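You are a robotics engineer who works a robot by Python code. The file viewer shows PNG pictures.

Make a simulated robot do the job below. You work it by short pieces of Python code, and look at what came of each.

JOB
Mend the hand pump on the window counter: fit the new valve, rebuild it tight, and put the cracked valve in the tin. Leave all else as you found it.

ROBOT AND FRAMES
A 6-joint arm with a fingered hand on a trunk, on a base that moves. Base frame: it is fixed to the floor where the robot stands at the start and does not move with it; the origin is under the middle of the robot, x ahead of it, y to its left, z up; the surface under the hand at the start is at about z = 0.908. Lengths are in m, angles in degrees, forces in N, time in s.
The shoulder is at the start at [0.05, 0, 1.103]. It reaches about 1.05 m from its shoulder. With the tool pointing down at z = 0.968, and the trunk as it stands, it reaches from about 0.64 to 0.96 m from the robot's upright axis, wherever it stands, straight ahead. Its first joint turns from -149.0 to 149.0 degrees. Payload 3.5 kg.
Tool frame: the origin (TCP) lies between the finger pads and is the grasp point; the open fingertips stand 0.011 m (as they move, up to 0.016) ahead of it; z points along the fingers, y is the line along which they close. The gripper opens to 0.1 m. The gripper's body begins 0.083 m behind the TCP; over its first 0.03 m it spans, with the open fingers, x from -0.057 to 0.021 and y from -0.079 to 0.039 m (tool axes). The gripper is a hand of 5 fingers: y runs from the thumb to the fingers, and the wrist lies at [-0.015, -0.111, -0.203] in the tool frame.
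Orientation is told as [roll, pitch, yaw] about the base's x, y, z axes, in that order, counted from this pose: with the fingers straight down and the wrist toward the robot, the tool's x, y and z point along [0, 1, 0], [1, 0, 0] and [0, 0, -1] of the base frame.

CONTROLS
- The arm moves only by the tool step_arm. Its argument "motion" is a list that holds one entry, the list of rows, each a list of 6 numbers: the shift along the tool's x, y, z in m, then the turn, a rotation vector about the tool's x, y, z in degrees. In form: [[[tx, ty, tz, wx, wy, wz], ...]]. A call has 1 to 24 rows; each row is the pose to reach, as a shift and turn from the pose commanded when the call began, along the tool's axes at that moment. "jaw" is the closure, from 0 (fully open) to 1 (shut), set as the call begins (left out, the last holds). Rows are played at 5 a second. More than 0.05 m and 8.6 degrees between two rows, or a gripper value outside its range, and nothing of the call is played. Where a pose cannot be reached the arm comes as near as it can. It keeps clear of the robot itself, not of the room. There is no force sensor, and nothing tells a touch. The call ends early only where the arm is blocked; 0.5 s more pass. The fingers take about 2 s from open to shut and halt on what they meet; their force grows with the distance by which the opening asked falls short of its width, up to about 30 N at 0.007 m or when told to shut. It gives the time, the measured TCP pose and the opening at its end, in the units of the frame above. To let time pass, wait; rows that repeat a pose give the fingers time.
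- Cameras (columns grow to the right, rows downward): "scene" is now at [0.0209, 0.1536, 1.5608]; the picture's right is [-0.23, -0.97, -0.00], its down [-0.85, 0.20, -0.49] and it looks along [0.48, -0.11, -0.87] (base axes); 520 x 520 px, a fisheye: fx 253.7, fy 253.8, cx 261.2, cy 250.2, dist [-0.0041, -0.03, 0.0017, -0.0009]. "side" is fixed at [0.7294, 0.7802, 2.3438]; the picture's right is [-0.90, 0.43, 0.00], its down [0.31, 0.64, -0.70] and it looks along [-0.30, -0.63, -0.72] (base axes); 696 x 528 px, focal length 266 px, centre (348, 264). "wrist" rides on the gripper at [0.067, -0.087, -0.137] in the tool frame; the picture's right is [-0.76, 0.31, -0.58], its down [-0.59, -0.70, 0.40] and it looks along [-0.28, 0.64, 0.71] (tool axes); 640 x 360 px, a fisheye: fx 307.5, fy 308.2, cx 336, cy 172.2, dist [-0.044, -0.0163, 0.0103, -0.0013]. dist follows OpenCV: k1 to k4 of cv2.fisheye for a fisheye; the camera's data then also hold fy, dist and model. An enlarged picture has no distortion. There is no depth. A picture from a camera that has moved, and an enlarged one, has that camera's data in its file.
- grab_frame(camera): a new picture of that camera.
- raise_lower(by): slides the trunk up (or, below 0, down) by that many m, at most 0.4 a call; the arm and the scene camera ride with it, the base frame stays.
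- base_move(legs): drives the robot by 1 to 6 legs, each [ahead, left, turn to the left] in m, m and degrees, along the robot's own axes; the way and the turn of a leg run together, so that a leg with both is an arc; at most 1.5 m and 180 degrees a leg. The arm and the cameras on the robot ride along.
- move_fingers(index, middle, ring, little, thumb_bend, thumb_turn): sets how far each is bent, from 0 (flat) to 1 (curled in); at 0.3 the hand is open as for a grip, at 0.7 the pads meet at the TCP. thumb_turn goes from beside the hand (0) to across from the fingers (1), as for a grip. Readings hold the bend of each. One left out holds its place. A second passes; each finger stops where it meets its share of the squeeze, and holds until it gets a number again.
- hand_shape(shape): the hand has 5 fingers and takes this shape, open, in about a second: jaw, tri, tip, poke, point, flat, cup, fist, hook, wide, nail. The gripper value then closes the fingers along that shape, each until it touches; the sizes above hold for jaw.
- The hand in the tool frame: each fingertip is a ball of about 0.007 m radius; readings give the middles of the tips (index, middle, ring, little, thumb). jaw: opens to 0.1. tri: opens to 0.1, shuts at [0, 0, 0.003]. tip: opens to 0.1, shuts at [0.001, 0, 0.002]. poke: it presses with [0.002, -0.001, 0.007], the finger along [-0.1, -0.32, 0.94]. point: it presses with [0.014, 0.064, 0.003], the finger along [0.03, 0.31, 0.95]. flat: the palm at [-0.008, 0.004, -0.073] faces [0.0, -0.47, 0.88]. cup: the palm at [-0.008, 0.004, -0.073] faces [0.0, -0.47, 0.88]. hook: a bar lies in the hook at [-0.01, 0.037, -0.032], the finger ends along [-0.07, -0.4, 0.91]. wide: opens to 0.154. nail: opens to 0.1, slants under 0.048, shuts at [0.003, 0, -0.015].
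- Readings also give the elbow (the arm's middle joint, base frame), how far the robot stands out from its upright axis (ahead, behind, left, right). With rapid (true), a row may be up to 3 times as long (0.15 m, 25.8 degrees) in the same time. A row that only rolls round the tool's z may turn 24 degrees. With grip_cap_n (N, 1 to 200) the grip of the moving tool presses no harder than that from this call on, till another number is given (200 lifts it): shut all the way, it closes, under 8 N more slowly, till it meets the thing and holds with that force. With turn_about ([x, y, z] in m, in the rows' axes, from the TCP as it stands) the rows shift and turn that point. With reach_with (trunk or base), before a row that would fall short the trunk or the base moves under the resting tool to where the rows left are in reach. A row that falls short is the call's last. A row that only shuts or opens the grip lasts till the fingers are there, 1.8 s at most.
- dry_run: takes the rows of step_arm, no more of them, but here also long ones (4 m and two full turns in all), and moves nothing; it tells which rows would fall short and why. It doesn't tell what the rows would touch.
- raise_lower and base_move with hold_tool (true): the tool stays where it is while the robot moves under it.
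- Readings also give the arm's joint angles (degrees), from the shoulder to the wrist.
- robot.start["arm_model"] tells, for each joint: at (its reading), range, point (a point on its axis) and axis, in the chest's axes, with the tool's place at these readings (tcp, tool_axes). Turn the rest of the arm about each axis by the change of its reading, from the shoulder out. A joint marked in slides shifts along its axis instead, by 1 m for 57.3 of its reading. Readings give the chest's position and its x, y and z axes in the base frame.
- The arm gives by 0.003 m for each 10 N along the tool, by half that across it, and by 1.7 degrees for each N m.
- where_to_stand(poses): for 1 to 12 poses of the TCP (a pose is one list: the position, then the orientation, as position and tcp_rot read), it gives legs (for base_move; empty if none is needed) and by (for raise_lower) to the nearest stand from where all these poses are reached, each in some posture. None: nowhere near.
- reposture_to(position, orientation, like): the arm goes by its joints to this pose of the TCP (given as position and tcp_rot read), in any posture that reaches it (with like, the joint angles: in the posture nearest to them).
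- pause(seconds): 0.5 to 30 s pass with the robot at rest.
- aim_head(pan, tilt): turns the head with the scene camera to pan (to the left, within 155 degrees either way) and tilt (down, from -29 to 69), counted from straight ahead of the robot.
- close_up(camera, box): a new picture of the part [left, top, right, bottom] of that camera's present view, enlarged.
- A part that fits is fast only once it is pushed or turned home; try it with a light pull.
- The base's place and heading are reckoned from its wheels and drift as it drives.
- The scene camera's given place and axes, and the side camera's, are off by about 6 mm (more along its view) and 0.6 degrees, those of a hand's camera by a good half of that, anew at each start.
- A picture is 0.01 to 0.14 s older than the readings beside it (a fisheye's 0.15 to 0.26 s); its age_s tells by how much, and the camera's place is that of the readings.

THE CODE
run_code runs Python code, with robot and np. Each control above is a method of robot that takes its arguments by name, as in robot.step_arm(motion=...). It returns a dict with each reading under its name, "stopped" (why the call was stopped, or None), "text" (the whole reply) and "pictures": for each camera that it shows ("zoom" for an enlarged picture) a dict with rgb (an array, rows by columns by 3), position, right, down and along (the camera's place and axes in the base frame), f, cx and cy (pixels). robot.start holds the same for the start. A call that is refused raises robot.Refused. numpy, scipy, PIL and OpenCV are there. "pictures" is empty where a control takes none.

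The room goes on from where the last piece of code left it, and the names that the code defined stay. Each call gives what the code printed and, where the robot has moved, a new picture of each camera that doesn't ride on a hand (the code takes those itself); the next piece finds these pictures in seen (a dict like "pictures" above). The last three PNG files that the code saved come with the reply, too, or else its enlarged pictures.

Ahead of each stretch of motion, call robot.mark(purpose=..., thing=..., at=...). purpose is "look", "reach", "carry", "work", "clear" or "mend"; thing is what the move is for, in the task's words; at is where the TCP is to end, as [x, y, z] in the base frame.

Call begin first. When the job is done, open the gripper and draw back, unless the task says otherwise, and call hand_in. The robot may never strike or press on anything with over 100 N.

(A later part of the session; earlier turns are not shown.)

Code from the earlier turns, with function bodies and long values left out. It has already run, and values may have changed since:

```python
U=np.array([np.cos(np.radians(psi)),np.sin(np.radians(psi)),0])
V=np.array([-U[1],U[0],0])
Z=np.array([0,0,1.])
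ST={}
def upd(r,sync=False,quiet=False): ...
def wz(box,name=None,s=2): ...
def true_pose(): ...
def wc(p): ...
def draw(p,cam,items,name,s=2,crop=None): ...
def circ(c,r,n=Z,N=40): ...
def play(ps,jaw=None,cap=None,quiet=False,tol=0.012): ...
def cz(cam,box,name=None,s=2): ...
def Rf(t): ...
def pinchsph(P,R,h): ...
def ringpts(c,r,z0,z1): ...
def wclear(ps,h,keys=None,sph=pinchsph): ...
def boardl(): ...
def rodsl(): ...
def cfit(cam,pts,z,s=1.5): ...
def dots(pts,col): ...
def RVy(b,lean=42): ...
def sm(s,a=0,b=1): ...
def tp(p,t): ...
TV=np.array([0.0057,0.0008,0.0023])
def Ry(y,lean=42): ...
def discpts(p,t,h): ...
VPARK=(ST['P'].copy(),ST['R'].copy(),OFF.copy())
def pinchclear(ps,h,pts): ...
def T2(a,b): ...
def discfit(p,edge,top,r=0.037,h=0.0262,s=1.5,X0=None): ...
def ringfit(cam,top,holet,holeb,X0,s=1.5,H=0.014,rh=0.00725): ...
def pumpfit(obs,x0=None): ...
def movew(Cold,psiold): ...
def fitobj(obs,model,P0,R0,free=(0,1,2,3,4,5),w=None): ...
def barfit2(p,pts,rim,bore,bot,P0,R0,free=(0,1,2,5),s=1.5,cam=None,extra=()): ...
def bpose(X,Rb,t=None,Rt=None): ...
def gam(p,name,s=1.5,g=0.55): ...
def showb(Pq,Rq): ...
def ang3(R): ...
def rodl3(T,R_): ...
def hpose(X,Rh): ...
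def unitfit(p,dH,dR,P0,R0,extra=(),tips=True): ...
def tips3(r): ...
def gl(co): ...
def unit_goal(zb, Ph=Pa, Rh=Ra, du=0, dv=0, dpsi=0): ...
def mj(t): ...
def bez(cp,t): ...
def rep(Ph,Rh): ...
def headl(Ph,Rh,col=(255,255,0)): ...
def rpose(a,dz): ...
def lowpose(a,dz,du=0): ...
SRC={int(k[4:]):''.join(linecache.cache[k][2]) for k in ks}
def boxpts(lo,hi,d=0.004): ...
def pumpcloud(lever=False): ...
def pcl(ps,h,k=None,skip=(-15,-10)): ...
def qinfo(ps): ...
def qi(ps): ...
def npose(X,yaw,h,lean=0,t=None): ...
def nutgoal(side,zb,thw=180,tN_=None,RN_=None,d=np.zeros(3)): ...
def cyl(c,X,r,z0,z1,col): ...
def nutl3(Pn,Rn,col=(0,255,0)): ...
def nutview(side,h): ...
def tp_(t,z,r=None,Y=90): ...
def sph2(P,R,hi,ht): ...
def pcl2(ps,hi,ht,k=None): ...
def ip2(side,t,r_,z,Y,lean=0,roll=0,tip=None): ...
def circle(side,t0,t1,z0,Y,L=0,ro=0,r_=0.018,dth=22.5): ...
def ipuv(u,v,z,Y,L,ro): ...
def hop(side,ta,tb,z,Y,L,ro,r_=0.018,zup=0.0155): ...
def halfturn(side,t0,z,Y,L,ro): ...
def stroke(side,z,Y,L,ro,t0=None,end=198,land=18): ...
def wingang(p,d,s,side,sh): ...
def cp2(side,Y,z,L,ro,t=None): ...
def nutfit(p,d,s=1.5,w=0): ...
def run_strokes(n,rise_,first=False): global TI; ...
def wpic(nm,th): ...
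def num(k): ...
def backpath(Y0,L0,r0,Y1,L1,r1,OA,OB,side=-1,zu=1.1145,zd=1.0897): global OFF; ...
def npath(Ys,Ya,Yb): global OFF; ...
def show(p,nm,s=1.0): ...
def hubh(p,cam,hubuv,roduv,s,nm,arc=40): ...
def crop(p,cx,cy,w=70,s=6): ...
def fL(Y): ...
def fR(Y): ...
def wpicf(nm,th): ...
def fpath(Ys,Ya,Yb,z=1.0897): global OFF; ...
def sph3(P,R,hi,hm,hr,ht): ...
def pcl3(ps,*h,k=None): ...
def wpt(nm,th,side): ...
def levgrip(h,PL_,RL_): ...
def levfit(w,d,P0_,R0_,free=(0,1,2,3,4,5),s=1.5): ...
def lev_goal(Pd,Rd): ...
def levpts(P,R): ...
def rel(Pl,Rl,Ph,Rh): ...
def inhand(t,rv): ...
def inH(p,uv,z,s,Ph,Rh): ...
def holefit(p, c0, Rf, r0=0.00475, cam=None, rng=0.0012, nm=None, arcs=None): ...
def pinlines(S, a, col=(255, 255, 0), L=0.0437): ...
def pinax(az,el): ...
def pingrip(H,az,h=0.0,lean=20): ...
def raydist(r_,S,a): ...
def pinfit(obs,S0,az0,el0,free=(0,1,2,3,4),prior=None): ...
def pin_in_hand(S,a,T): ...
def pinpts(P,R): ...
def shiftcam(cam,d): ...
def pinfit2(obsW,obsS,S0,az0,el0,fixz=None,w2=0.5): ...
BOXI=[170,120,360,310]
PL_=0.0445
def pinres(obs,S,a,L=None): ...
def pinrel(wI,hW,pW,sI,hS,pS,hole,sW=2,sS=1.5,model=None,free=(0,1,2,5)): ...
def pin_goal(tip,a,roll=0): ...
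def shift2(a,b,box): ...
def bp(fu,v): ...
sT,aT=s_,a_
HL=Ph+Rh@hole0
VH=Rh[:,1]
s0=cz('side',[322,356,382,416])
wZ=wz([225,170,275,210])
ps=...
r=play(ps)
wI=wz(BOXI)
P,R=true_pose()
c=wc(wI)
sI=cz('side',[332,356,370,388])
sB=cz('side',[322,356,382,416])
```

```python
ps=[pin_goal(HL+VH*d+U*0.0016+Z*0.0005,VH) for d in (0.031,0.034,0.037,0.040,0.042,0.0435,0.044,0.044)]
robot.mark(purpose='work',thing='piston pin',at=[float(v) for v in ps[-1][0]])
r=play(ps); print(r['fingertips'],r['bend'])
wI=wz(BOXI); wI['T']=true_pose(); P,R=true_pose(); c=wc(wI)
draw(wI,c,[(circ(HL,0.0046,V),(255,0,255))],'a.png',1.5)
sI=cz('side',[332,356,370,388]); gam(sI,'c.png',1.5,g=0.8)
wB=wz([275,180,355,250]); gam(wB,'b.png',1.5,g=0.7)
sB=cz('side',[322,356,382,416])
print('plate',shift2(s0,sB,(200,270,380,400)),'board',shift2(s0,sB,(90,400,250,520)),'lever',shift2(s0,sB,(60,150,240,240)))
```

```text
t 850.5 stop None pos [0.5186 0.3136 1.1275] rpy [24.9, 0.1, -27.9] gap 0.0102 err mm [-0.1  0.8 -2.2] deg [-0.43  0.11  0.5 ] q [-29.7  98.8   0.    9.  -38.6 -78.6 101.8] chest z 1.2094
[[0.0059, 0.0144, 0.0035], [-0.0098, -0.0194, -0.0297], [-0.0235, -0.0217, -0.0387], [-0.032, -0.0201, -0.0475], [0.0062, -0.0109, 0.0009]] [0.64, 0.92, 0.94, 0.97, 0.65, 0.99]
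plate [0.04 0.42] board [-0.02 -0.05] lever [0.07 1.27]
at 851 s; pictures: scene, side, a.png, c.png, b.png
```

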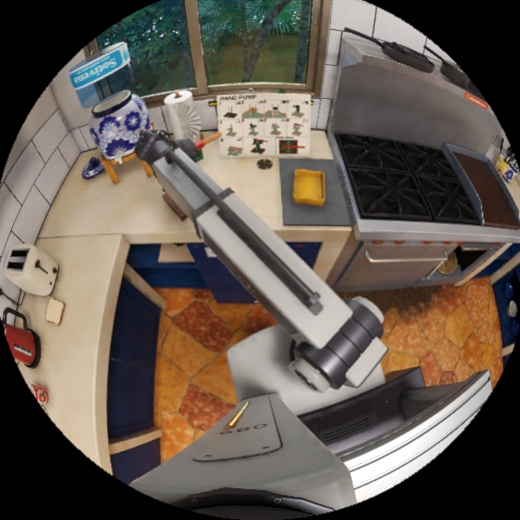

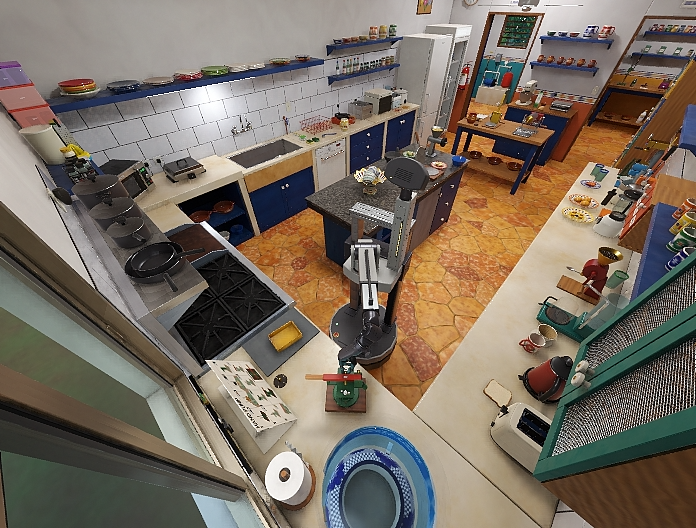

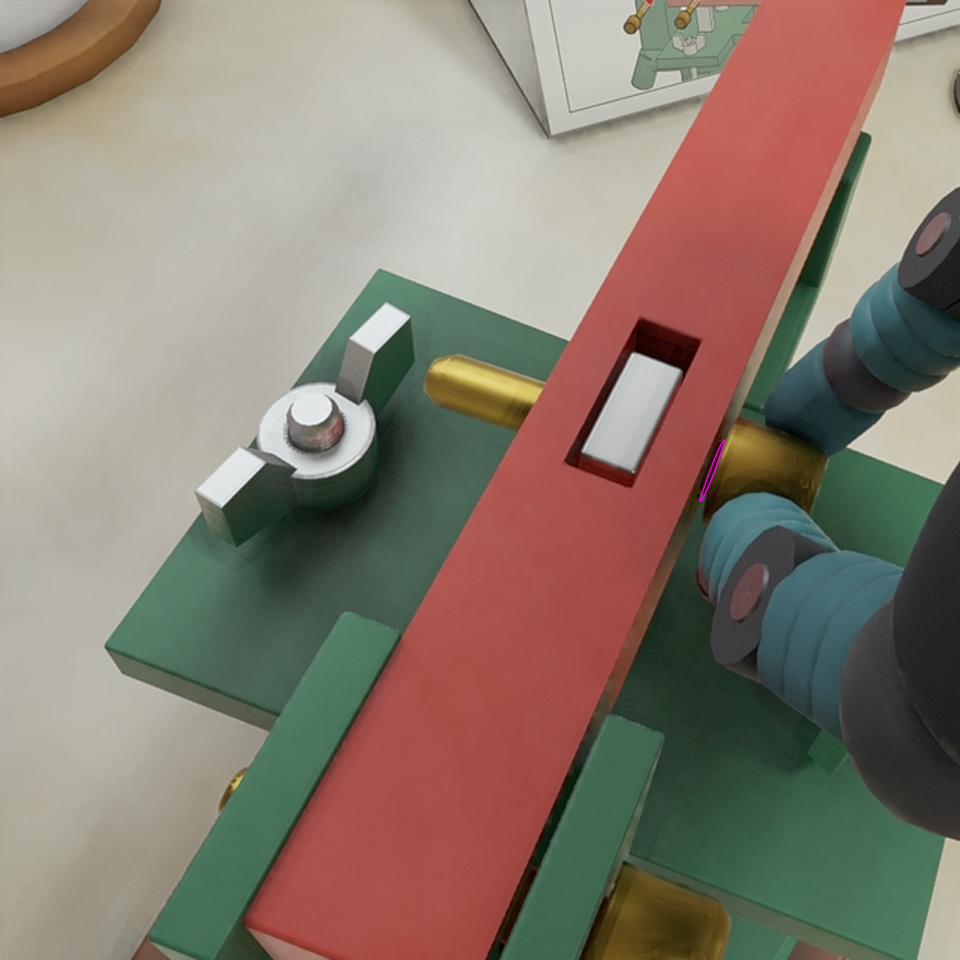

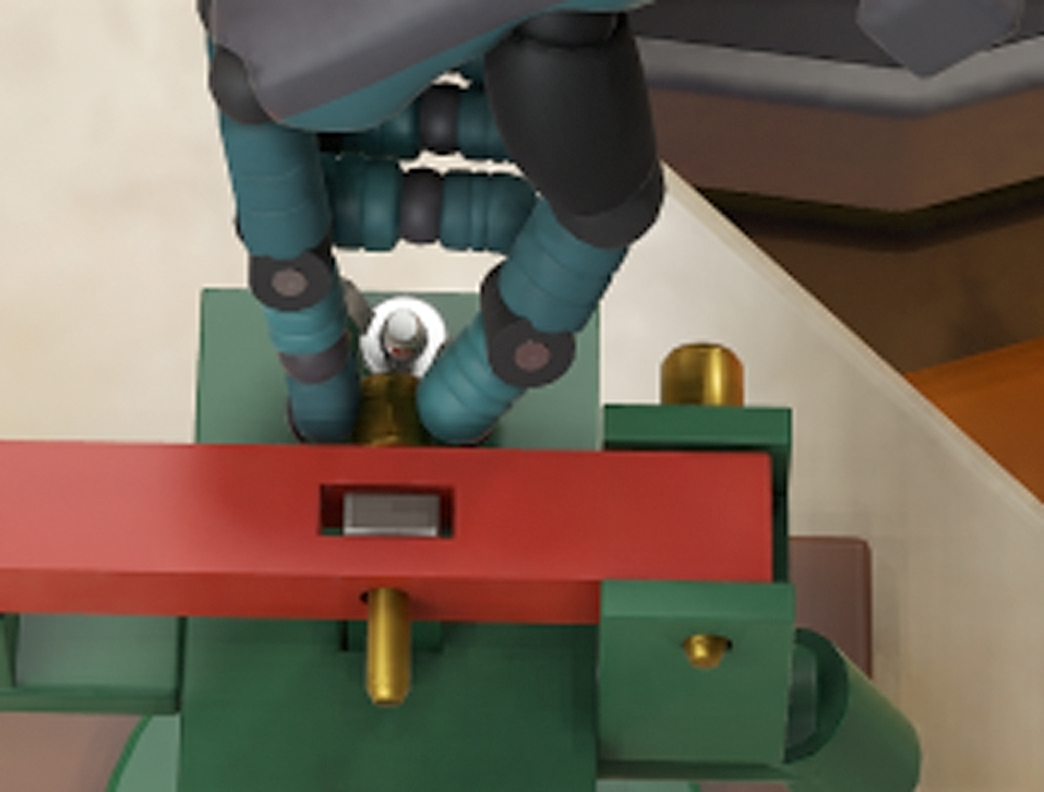

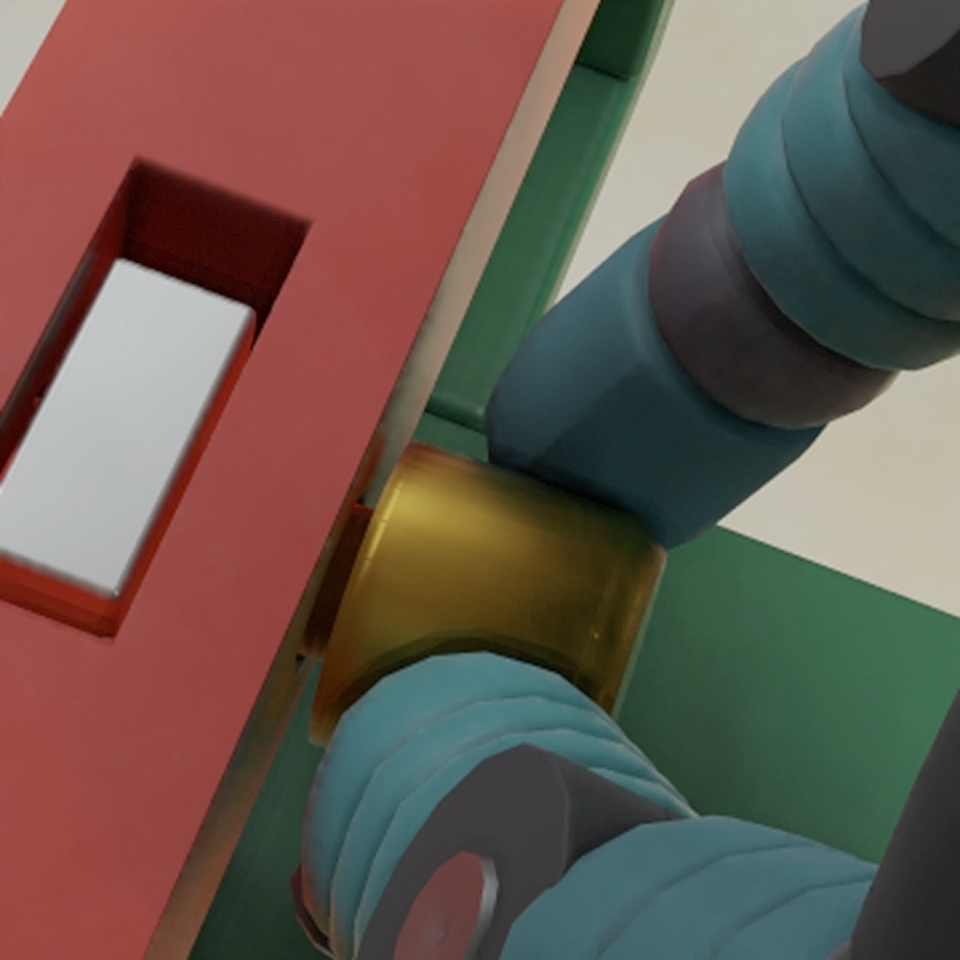

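```python
ps=[pin_goal(HL+VH*d+U*0.0016+Z*0.0008,VH) for d in (0.045,0.0458,0.0461,0.0461)]
robot.mark(purpose='work',thing='piston pin',at=[float(v) for v in ps[-1][0]])
r=play(ps); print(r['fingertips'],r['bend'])
sI=cz('side',[332,356,370,388]); gam(sI,'c.png',1.5,g=0.8)
wB=wz([275,180,355,250]); gam(wB,'b.png',1.5,g=0.7)
sB=cz('side',[322,356,382,416])
print('plate',shift2(s0,sB,(200,270,380,400)),'board',shift2(s0,sB,(90,400,250,520)),'lever',shift2(s0,sB,(60,150,240,240)))
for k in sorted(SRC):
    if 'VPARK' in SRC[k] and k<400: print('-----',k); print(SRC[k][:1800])
```

```text
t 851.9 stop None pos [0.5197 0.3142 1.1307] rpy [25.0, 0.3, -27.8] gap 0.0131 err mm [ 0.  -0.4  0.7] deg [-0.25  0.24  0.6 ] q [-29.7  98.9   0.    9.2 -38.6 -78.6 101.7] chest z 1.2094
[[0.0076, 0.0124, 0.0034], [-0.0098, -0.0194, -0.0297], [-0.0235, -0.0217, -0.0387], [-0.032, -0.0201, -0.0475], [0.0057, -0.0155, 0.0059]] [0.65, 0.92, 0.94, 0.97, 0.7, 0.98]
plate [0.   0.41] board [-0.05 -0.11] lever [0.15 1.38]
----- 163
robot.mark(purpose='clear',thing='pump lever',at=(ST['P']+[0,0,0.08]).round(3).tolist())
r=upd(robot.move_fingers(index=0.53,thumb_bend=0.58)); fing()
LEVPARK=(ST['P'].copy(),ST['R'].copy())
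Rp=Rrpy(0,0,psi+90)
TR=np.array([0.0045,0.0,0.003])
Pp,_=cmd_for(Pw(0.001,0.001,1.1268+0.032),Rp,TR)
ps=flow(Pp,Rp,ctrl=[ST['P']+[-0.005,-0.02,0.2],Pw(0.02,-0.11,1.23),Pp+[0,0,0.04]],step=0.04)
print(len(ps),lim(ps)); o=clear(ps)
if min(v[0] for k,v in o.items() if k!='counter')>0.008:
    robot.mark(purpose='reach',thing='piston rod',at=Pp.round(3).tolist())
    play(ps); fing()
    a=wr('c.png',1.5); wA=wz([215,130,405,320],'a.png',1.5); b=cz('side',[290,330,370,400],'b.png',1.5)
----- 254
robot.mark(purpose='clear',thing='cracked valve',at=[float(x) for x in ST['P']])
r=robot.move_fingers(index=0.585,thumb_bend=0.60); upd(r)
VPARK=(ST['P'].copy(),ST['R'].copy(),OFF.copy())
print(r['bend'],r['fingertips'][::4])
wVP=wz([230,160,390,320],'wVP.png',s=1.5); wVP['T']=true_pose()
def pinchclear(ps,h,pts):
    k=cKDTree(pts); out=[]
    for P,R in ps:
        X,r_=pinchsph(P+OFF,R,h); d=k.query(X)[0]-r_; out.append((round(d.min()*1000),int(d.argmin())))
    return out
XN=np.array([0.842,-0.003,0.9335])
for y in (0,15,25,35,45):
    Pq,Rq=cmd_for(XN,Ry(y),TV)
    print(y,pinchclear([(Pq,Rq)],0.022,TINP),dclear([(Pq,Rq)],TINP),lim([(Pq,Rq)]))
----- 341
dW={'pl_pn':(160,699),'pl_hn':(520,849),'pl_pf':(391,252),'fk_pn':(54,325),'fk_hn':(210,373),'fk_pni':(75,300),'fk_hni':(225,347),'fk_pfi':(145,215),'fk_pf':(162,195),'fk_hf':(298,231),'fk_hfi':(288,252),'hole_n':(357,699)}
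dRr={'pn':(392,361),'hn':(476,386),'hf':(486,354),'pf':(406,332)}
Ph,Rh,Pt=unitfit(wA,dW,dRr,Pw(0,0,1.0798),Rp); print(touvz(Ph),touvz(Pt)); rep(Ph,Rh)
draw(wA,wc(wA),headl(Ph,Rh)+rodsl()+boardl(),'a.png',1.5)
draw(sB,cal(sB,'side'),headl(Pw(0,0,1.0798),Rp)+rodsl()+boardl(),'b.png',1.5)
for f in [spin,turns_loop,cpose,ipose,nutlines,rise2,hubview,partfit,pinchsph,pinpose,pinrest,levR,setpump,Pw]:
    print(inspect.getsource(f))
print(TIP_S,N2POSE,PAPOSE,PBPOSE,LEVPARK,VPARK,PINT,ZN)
at 852 s; pictures: scene, side, c.png, b.png
```

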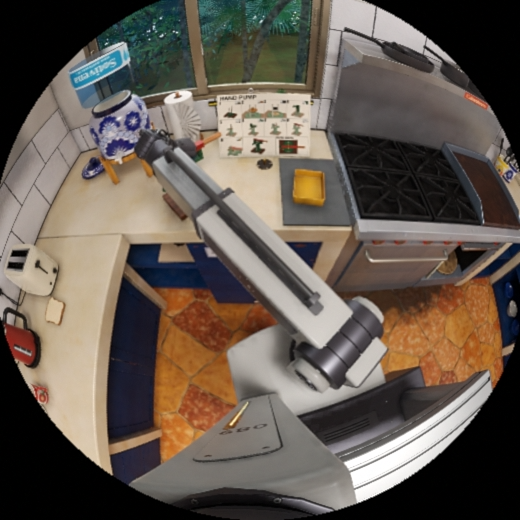

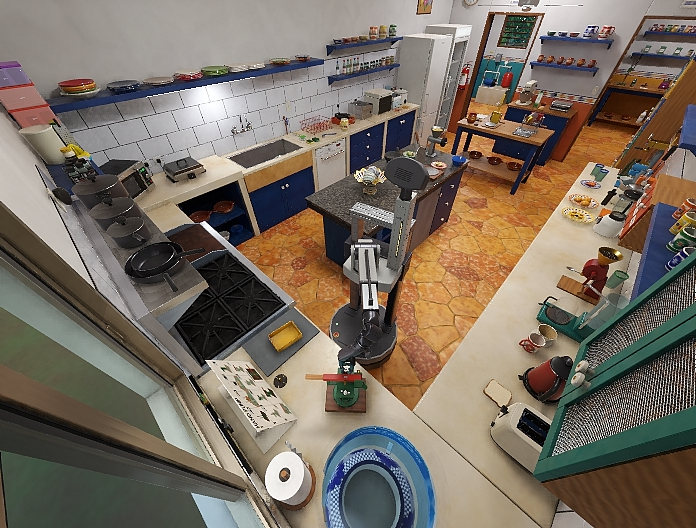

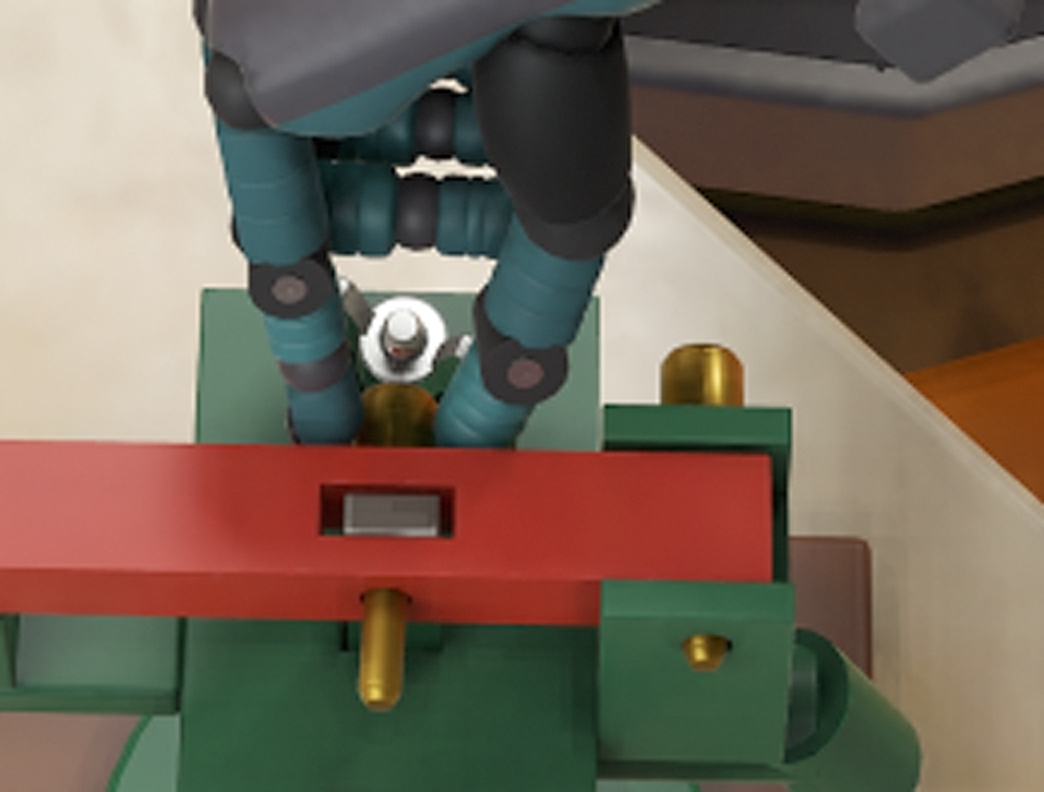

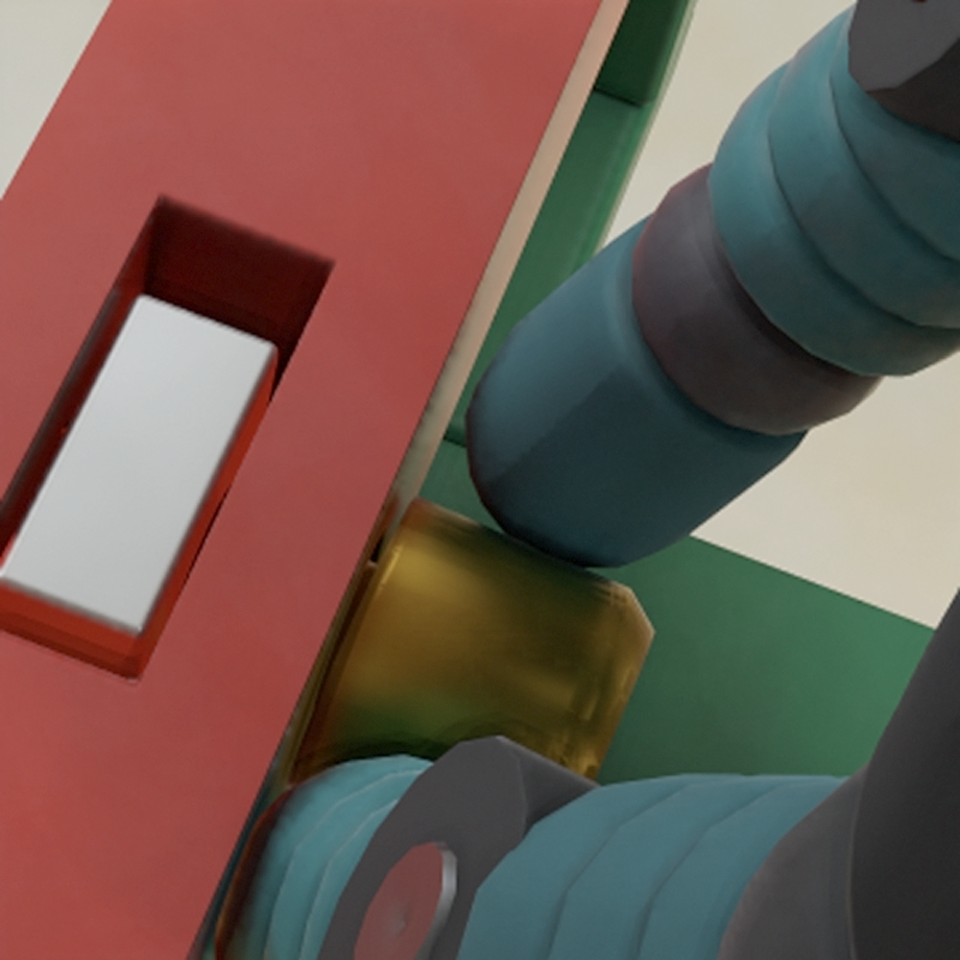

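```python
robot.mark(purpose='clear',thing='piston pin',at=[float(v) for v in ST['P']-V*0.03])
r=upd(robot.move_fingers(index=0.60,thumb_bend=0.60,thumb_turn=0.955)); print(r['fingertips'],r['bend'])
sI=cz('side',[332,356,370,388]); gam(sI,'c.png',1.5,g=0.8)
wB=wz([275,180,355,250]); gam(wB,'b.png',1.5,g=0.7)
wI=wz([190,150,380,340]); gam(wI,'a.png',1.5,g=0.8)
sB=cz('side',[322,356,382,416])
print('plate',shift2(s0,sB,(200,270,380,400)),'board',shift2(s0,sB,(90,400,250,520)),'lever',shift2(s0,sB,(60,150,240,240)))
```

```text
t 853.6 stop None pos [0.5229 0.3113 1.131 ] rpy [25.1, 0.4, -28.2] gap 0.0364 err mm [ 3.2 -3.3  1. ] deg [-0.11  0.28  0.2 ] q [-29.5  99.    0.    9.1 -38.4 -78.7 101.8] chest z 1.2108
[[0.0072, 0.018, 0.0048], [-0.0098, -0.0194, -0.0297], [-0.0235, -0.0217, -0.0387], [-0.032, -0.0201, -0.0475], [0.0082, -0.0319, 0.004]] [0.58, 0.92, 0.94, 0.97, 0.49, 0.97]
plate [0.07 0.56] board [-0.05 -0.03] lever [0.27 1.33]
at 854 s; pictures: scene, side, c.png, b.png, a.png
```

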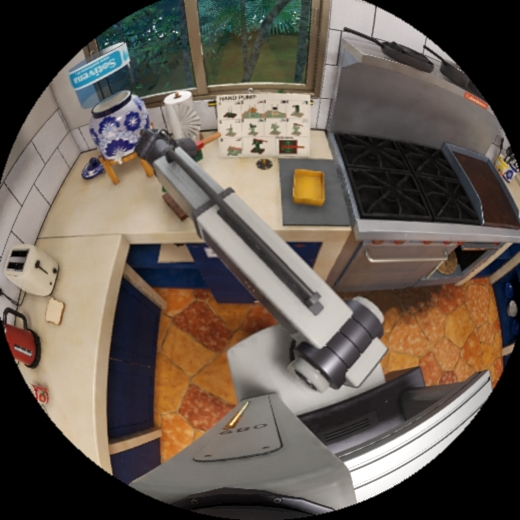

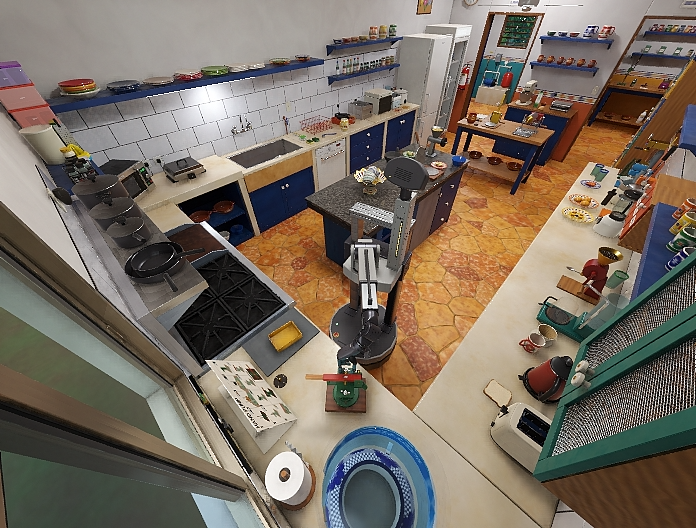

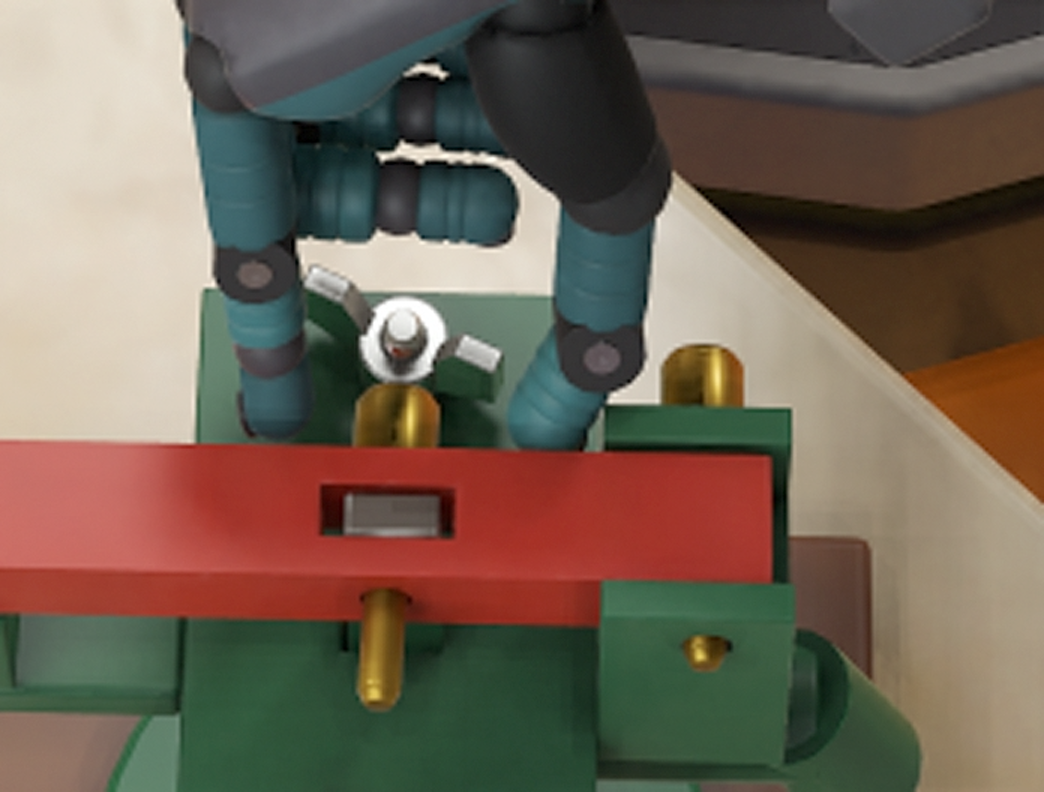

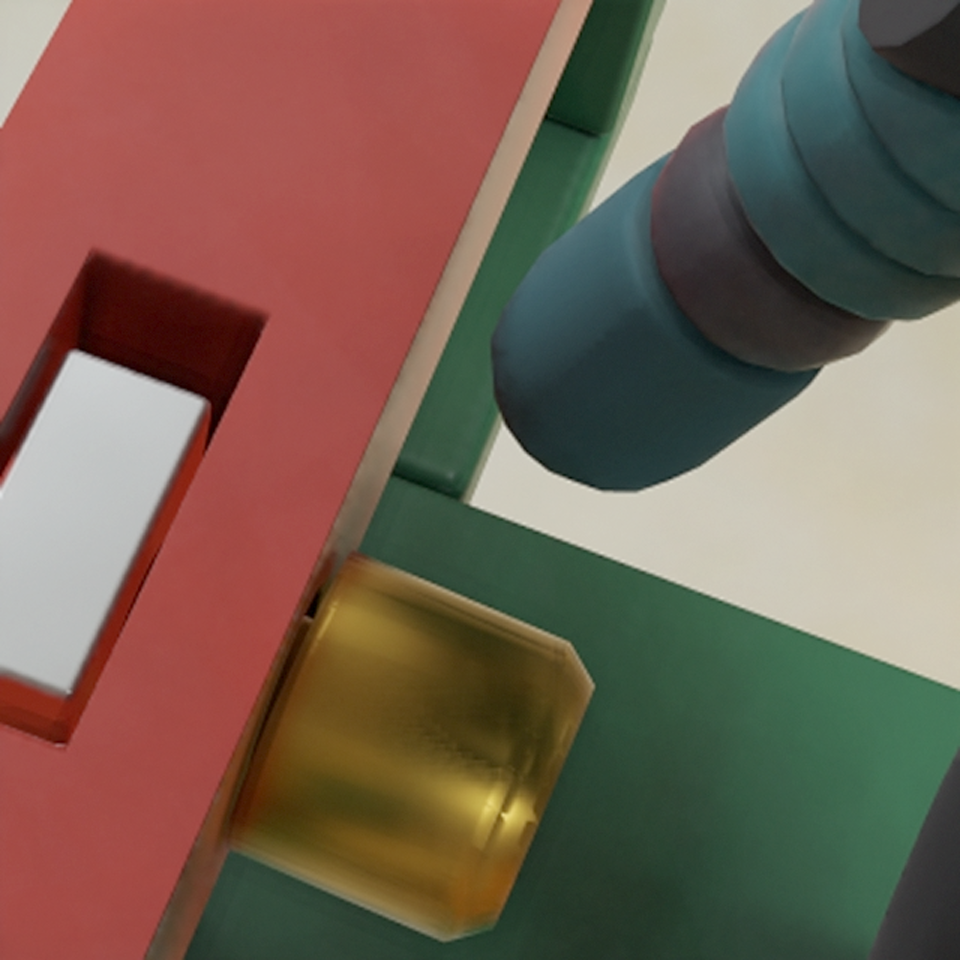

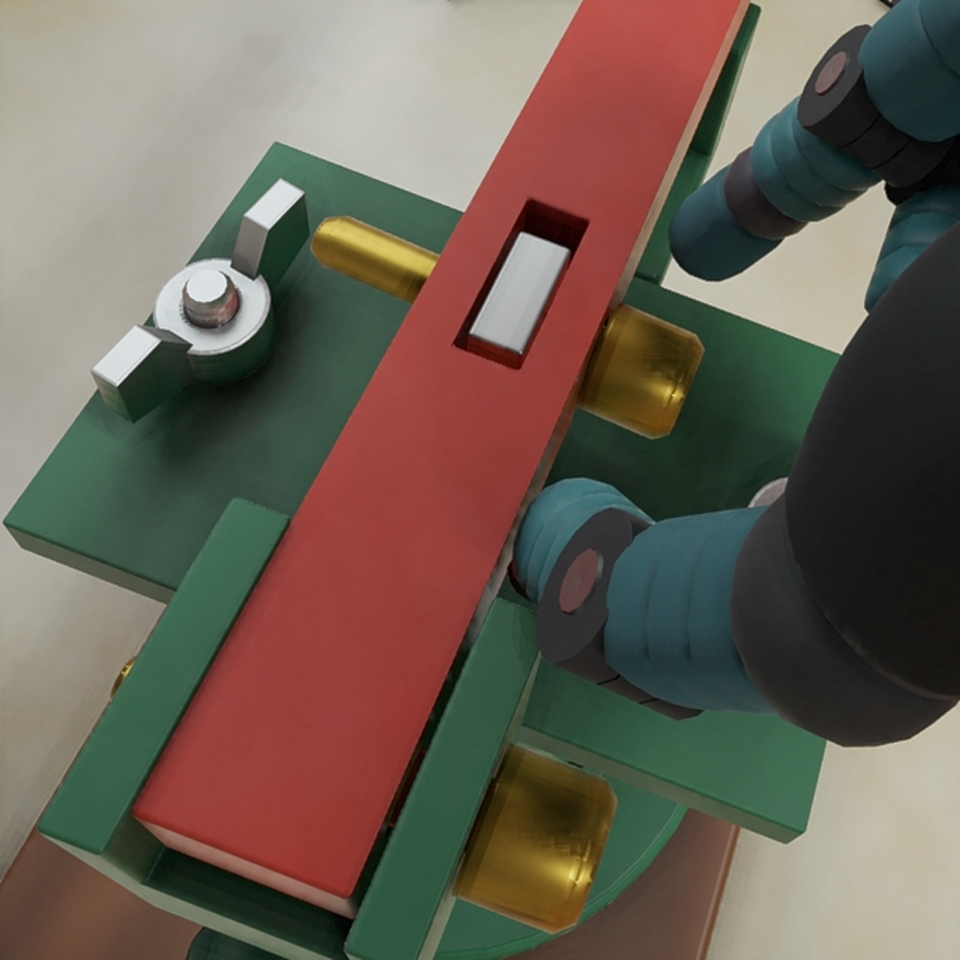

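```python
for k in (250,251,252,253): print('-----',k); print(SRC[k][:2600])
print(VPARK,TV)
sV=cz('side',[255,315,320,395]); gam(sV,'a.png',1.5,g=0.9)
cV=cz('scene',[240,140,350,225]); gam(cV,'b.png',2,g=0.9)
```

```text
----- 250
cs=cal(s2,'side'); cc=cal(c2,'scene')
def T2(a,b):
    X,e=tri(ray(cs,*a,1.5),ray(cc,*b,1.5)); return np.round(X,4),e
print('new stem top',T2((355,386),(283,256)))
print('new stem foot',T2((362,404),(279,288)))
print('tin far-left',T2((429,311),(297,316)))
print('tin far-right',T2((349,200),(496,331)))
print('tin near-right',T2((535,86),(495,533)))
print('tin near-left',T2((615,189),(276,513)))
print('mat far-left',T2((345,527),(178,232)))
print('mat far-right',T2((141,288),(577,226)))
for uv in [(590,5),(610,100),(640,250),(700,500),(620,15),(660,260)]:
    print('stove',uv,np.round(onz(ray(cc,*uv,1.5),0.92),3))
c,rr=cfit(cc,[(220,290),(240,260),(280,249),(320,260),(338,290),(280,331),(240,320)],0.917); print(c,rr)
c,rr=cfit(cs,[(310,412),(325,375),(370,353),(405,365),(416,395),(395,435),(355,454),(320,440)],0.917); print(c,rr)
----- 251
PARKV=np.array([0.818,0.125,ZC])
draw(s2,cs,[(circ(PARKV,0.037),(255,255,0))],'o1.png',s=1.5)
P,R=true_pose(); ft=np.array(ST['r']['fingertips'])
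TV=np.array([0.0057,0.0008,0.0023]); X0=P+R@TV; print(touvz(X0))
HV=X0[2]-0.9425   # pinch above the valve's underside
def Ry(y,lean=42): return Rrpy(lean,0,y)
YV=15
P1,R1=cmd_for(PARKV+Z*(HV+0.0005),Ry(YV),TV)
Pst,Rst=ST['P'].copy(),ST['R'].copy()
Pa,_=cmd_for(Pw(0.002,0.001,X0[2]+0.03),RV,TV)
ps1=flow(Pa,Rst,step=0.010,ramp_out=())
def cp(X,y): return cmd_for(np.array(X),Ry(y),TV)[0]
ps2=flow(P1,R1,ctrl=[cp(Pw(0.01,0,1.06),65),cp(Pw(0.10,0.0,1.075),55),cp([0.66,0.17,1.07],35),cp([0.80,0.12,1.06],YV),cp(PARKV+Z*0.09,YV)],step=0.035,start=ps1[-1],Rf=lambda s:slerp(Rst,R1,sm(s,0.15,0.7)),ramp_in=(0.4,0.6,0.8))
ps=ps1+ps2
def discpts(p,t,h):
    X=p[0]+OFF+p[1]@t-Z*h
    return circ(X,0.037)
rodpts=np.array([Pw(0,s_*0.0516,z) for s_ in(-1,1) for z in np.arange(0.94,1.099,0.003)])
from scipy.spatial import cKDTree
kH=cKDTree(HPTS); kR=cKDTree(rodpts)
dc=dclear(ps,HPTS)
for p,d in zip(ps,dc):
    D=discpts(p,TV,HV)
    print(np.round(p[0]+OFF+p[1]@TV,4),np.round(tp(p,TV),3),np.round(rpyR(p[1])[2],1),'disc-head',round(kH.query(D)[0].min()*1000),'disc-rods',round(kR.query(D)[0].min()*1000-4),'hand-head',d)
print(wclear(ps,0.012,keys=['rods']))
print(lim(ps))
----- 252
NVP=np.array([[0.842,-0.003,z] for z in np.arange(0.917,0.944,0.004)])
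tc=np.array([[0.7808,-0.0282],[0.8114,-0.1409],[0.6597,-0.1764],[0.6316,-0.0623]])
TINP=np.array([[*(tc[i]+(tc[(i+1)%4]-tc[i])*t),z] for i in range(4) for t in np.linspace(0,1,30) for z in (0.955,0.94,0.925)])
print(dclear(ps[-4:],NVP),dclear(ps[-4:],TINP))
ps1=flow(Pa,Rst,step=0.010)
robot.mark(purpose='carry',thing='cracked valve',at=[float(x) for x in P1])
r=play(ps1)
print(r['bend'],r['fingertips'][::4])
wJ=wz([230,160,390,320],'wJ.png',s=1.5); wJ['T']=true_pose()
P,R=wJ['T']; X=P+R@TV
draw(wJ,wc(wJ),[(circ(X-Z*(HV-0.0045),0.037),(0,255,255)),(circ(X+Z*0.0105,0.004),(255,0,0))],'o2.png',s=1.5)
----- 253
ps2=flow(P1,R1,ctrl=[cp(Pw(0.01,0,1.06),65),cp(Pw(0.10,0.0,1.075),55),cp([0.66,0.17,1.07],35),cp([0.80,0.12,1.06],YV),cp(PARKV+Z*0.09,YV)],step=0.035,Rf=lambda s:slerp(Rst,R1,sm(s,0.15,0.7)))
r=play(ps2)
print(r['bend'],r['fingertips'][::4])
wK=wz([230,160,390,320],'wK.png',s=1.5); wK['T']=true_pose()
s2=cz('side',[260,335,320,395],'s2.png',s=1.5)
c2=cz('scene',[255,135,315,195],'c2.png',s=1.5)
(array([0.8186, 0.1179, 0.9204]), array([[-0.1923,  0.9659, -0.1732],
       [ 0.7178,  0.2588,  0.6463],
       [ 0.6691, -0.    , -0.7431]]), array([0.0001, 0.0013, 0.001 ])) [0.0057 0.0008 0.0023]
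at 854 s; pictures: a.png, b.png
```

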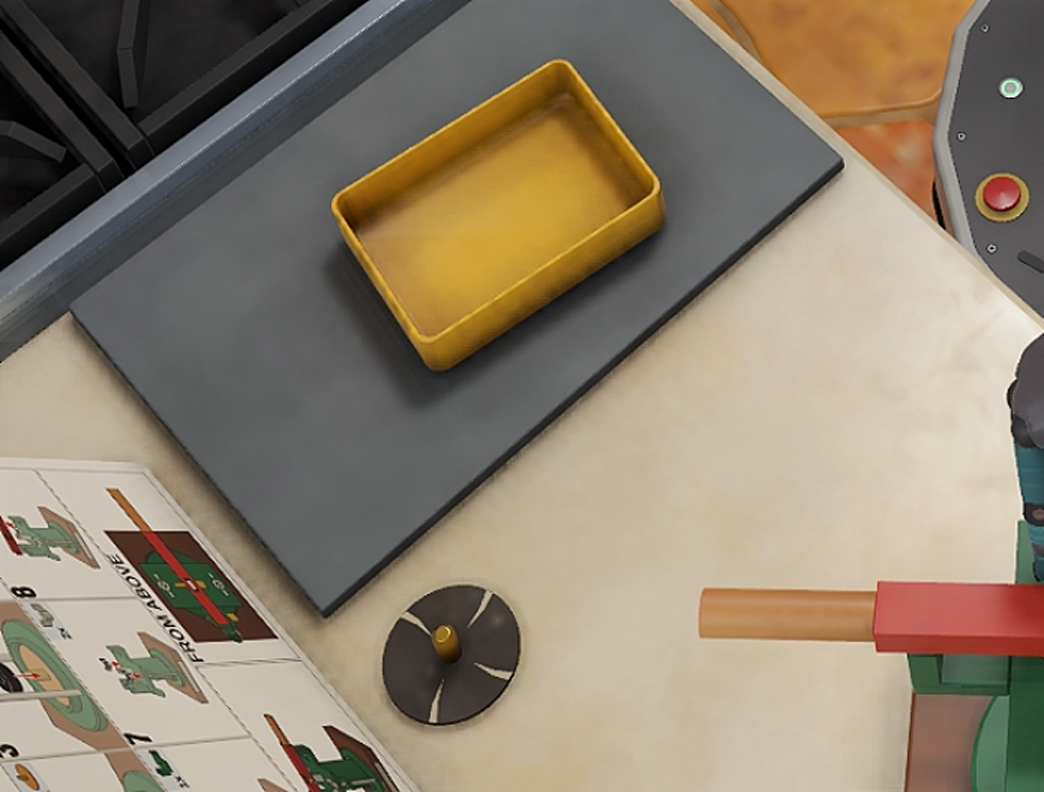

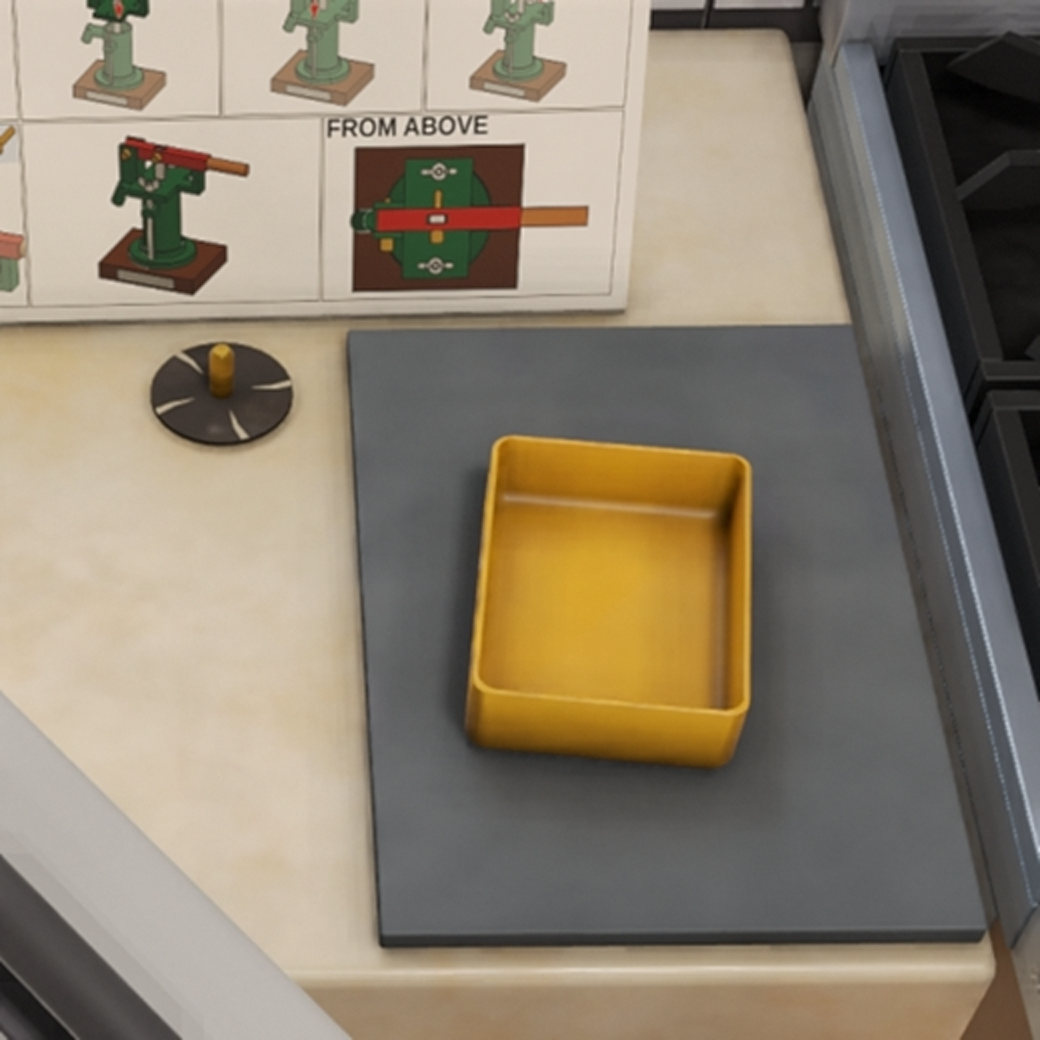

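```python
cC=cz('scene',[214,86,316,166]); gam(cC,'a.png',2.5,g=1.0)
cC2=cz('scene',[214,120,266,166]); gam(cC2,'b.png',2,g=1.0)
cC3=cz('scene',[262,120,314,166]); gam(cC3,'c.png',2,g=1.0)
```

```text
at 854 s; pictures: a.png, b.png, c.png
```

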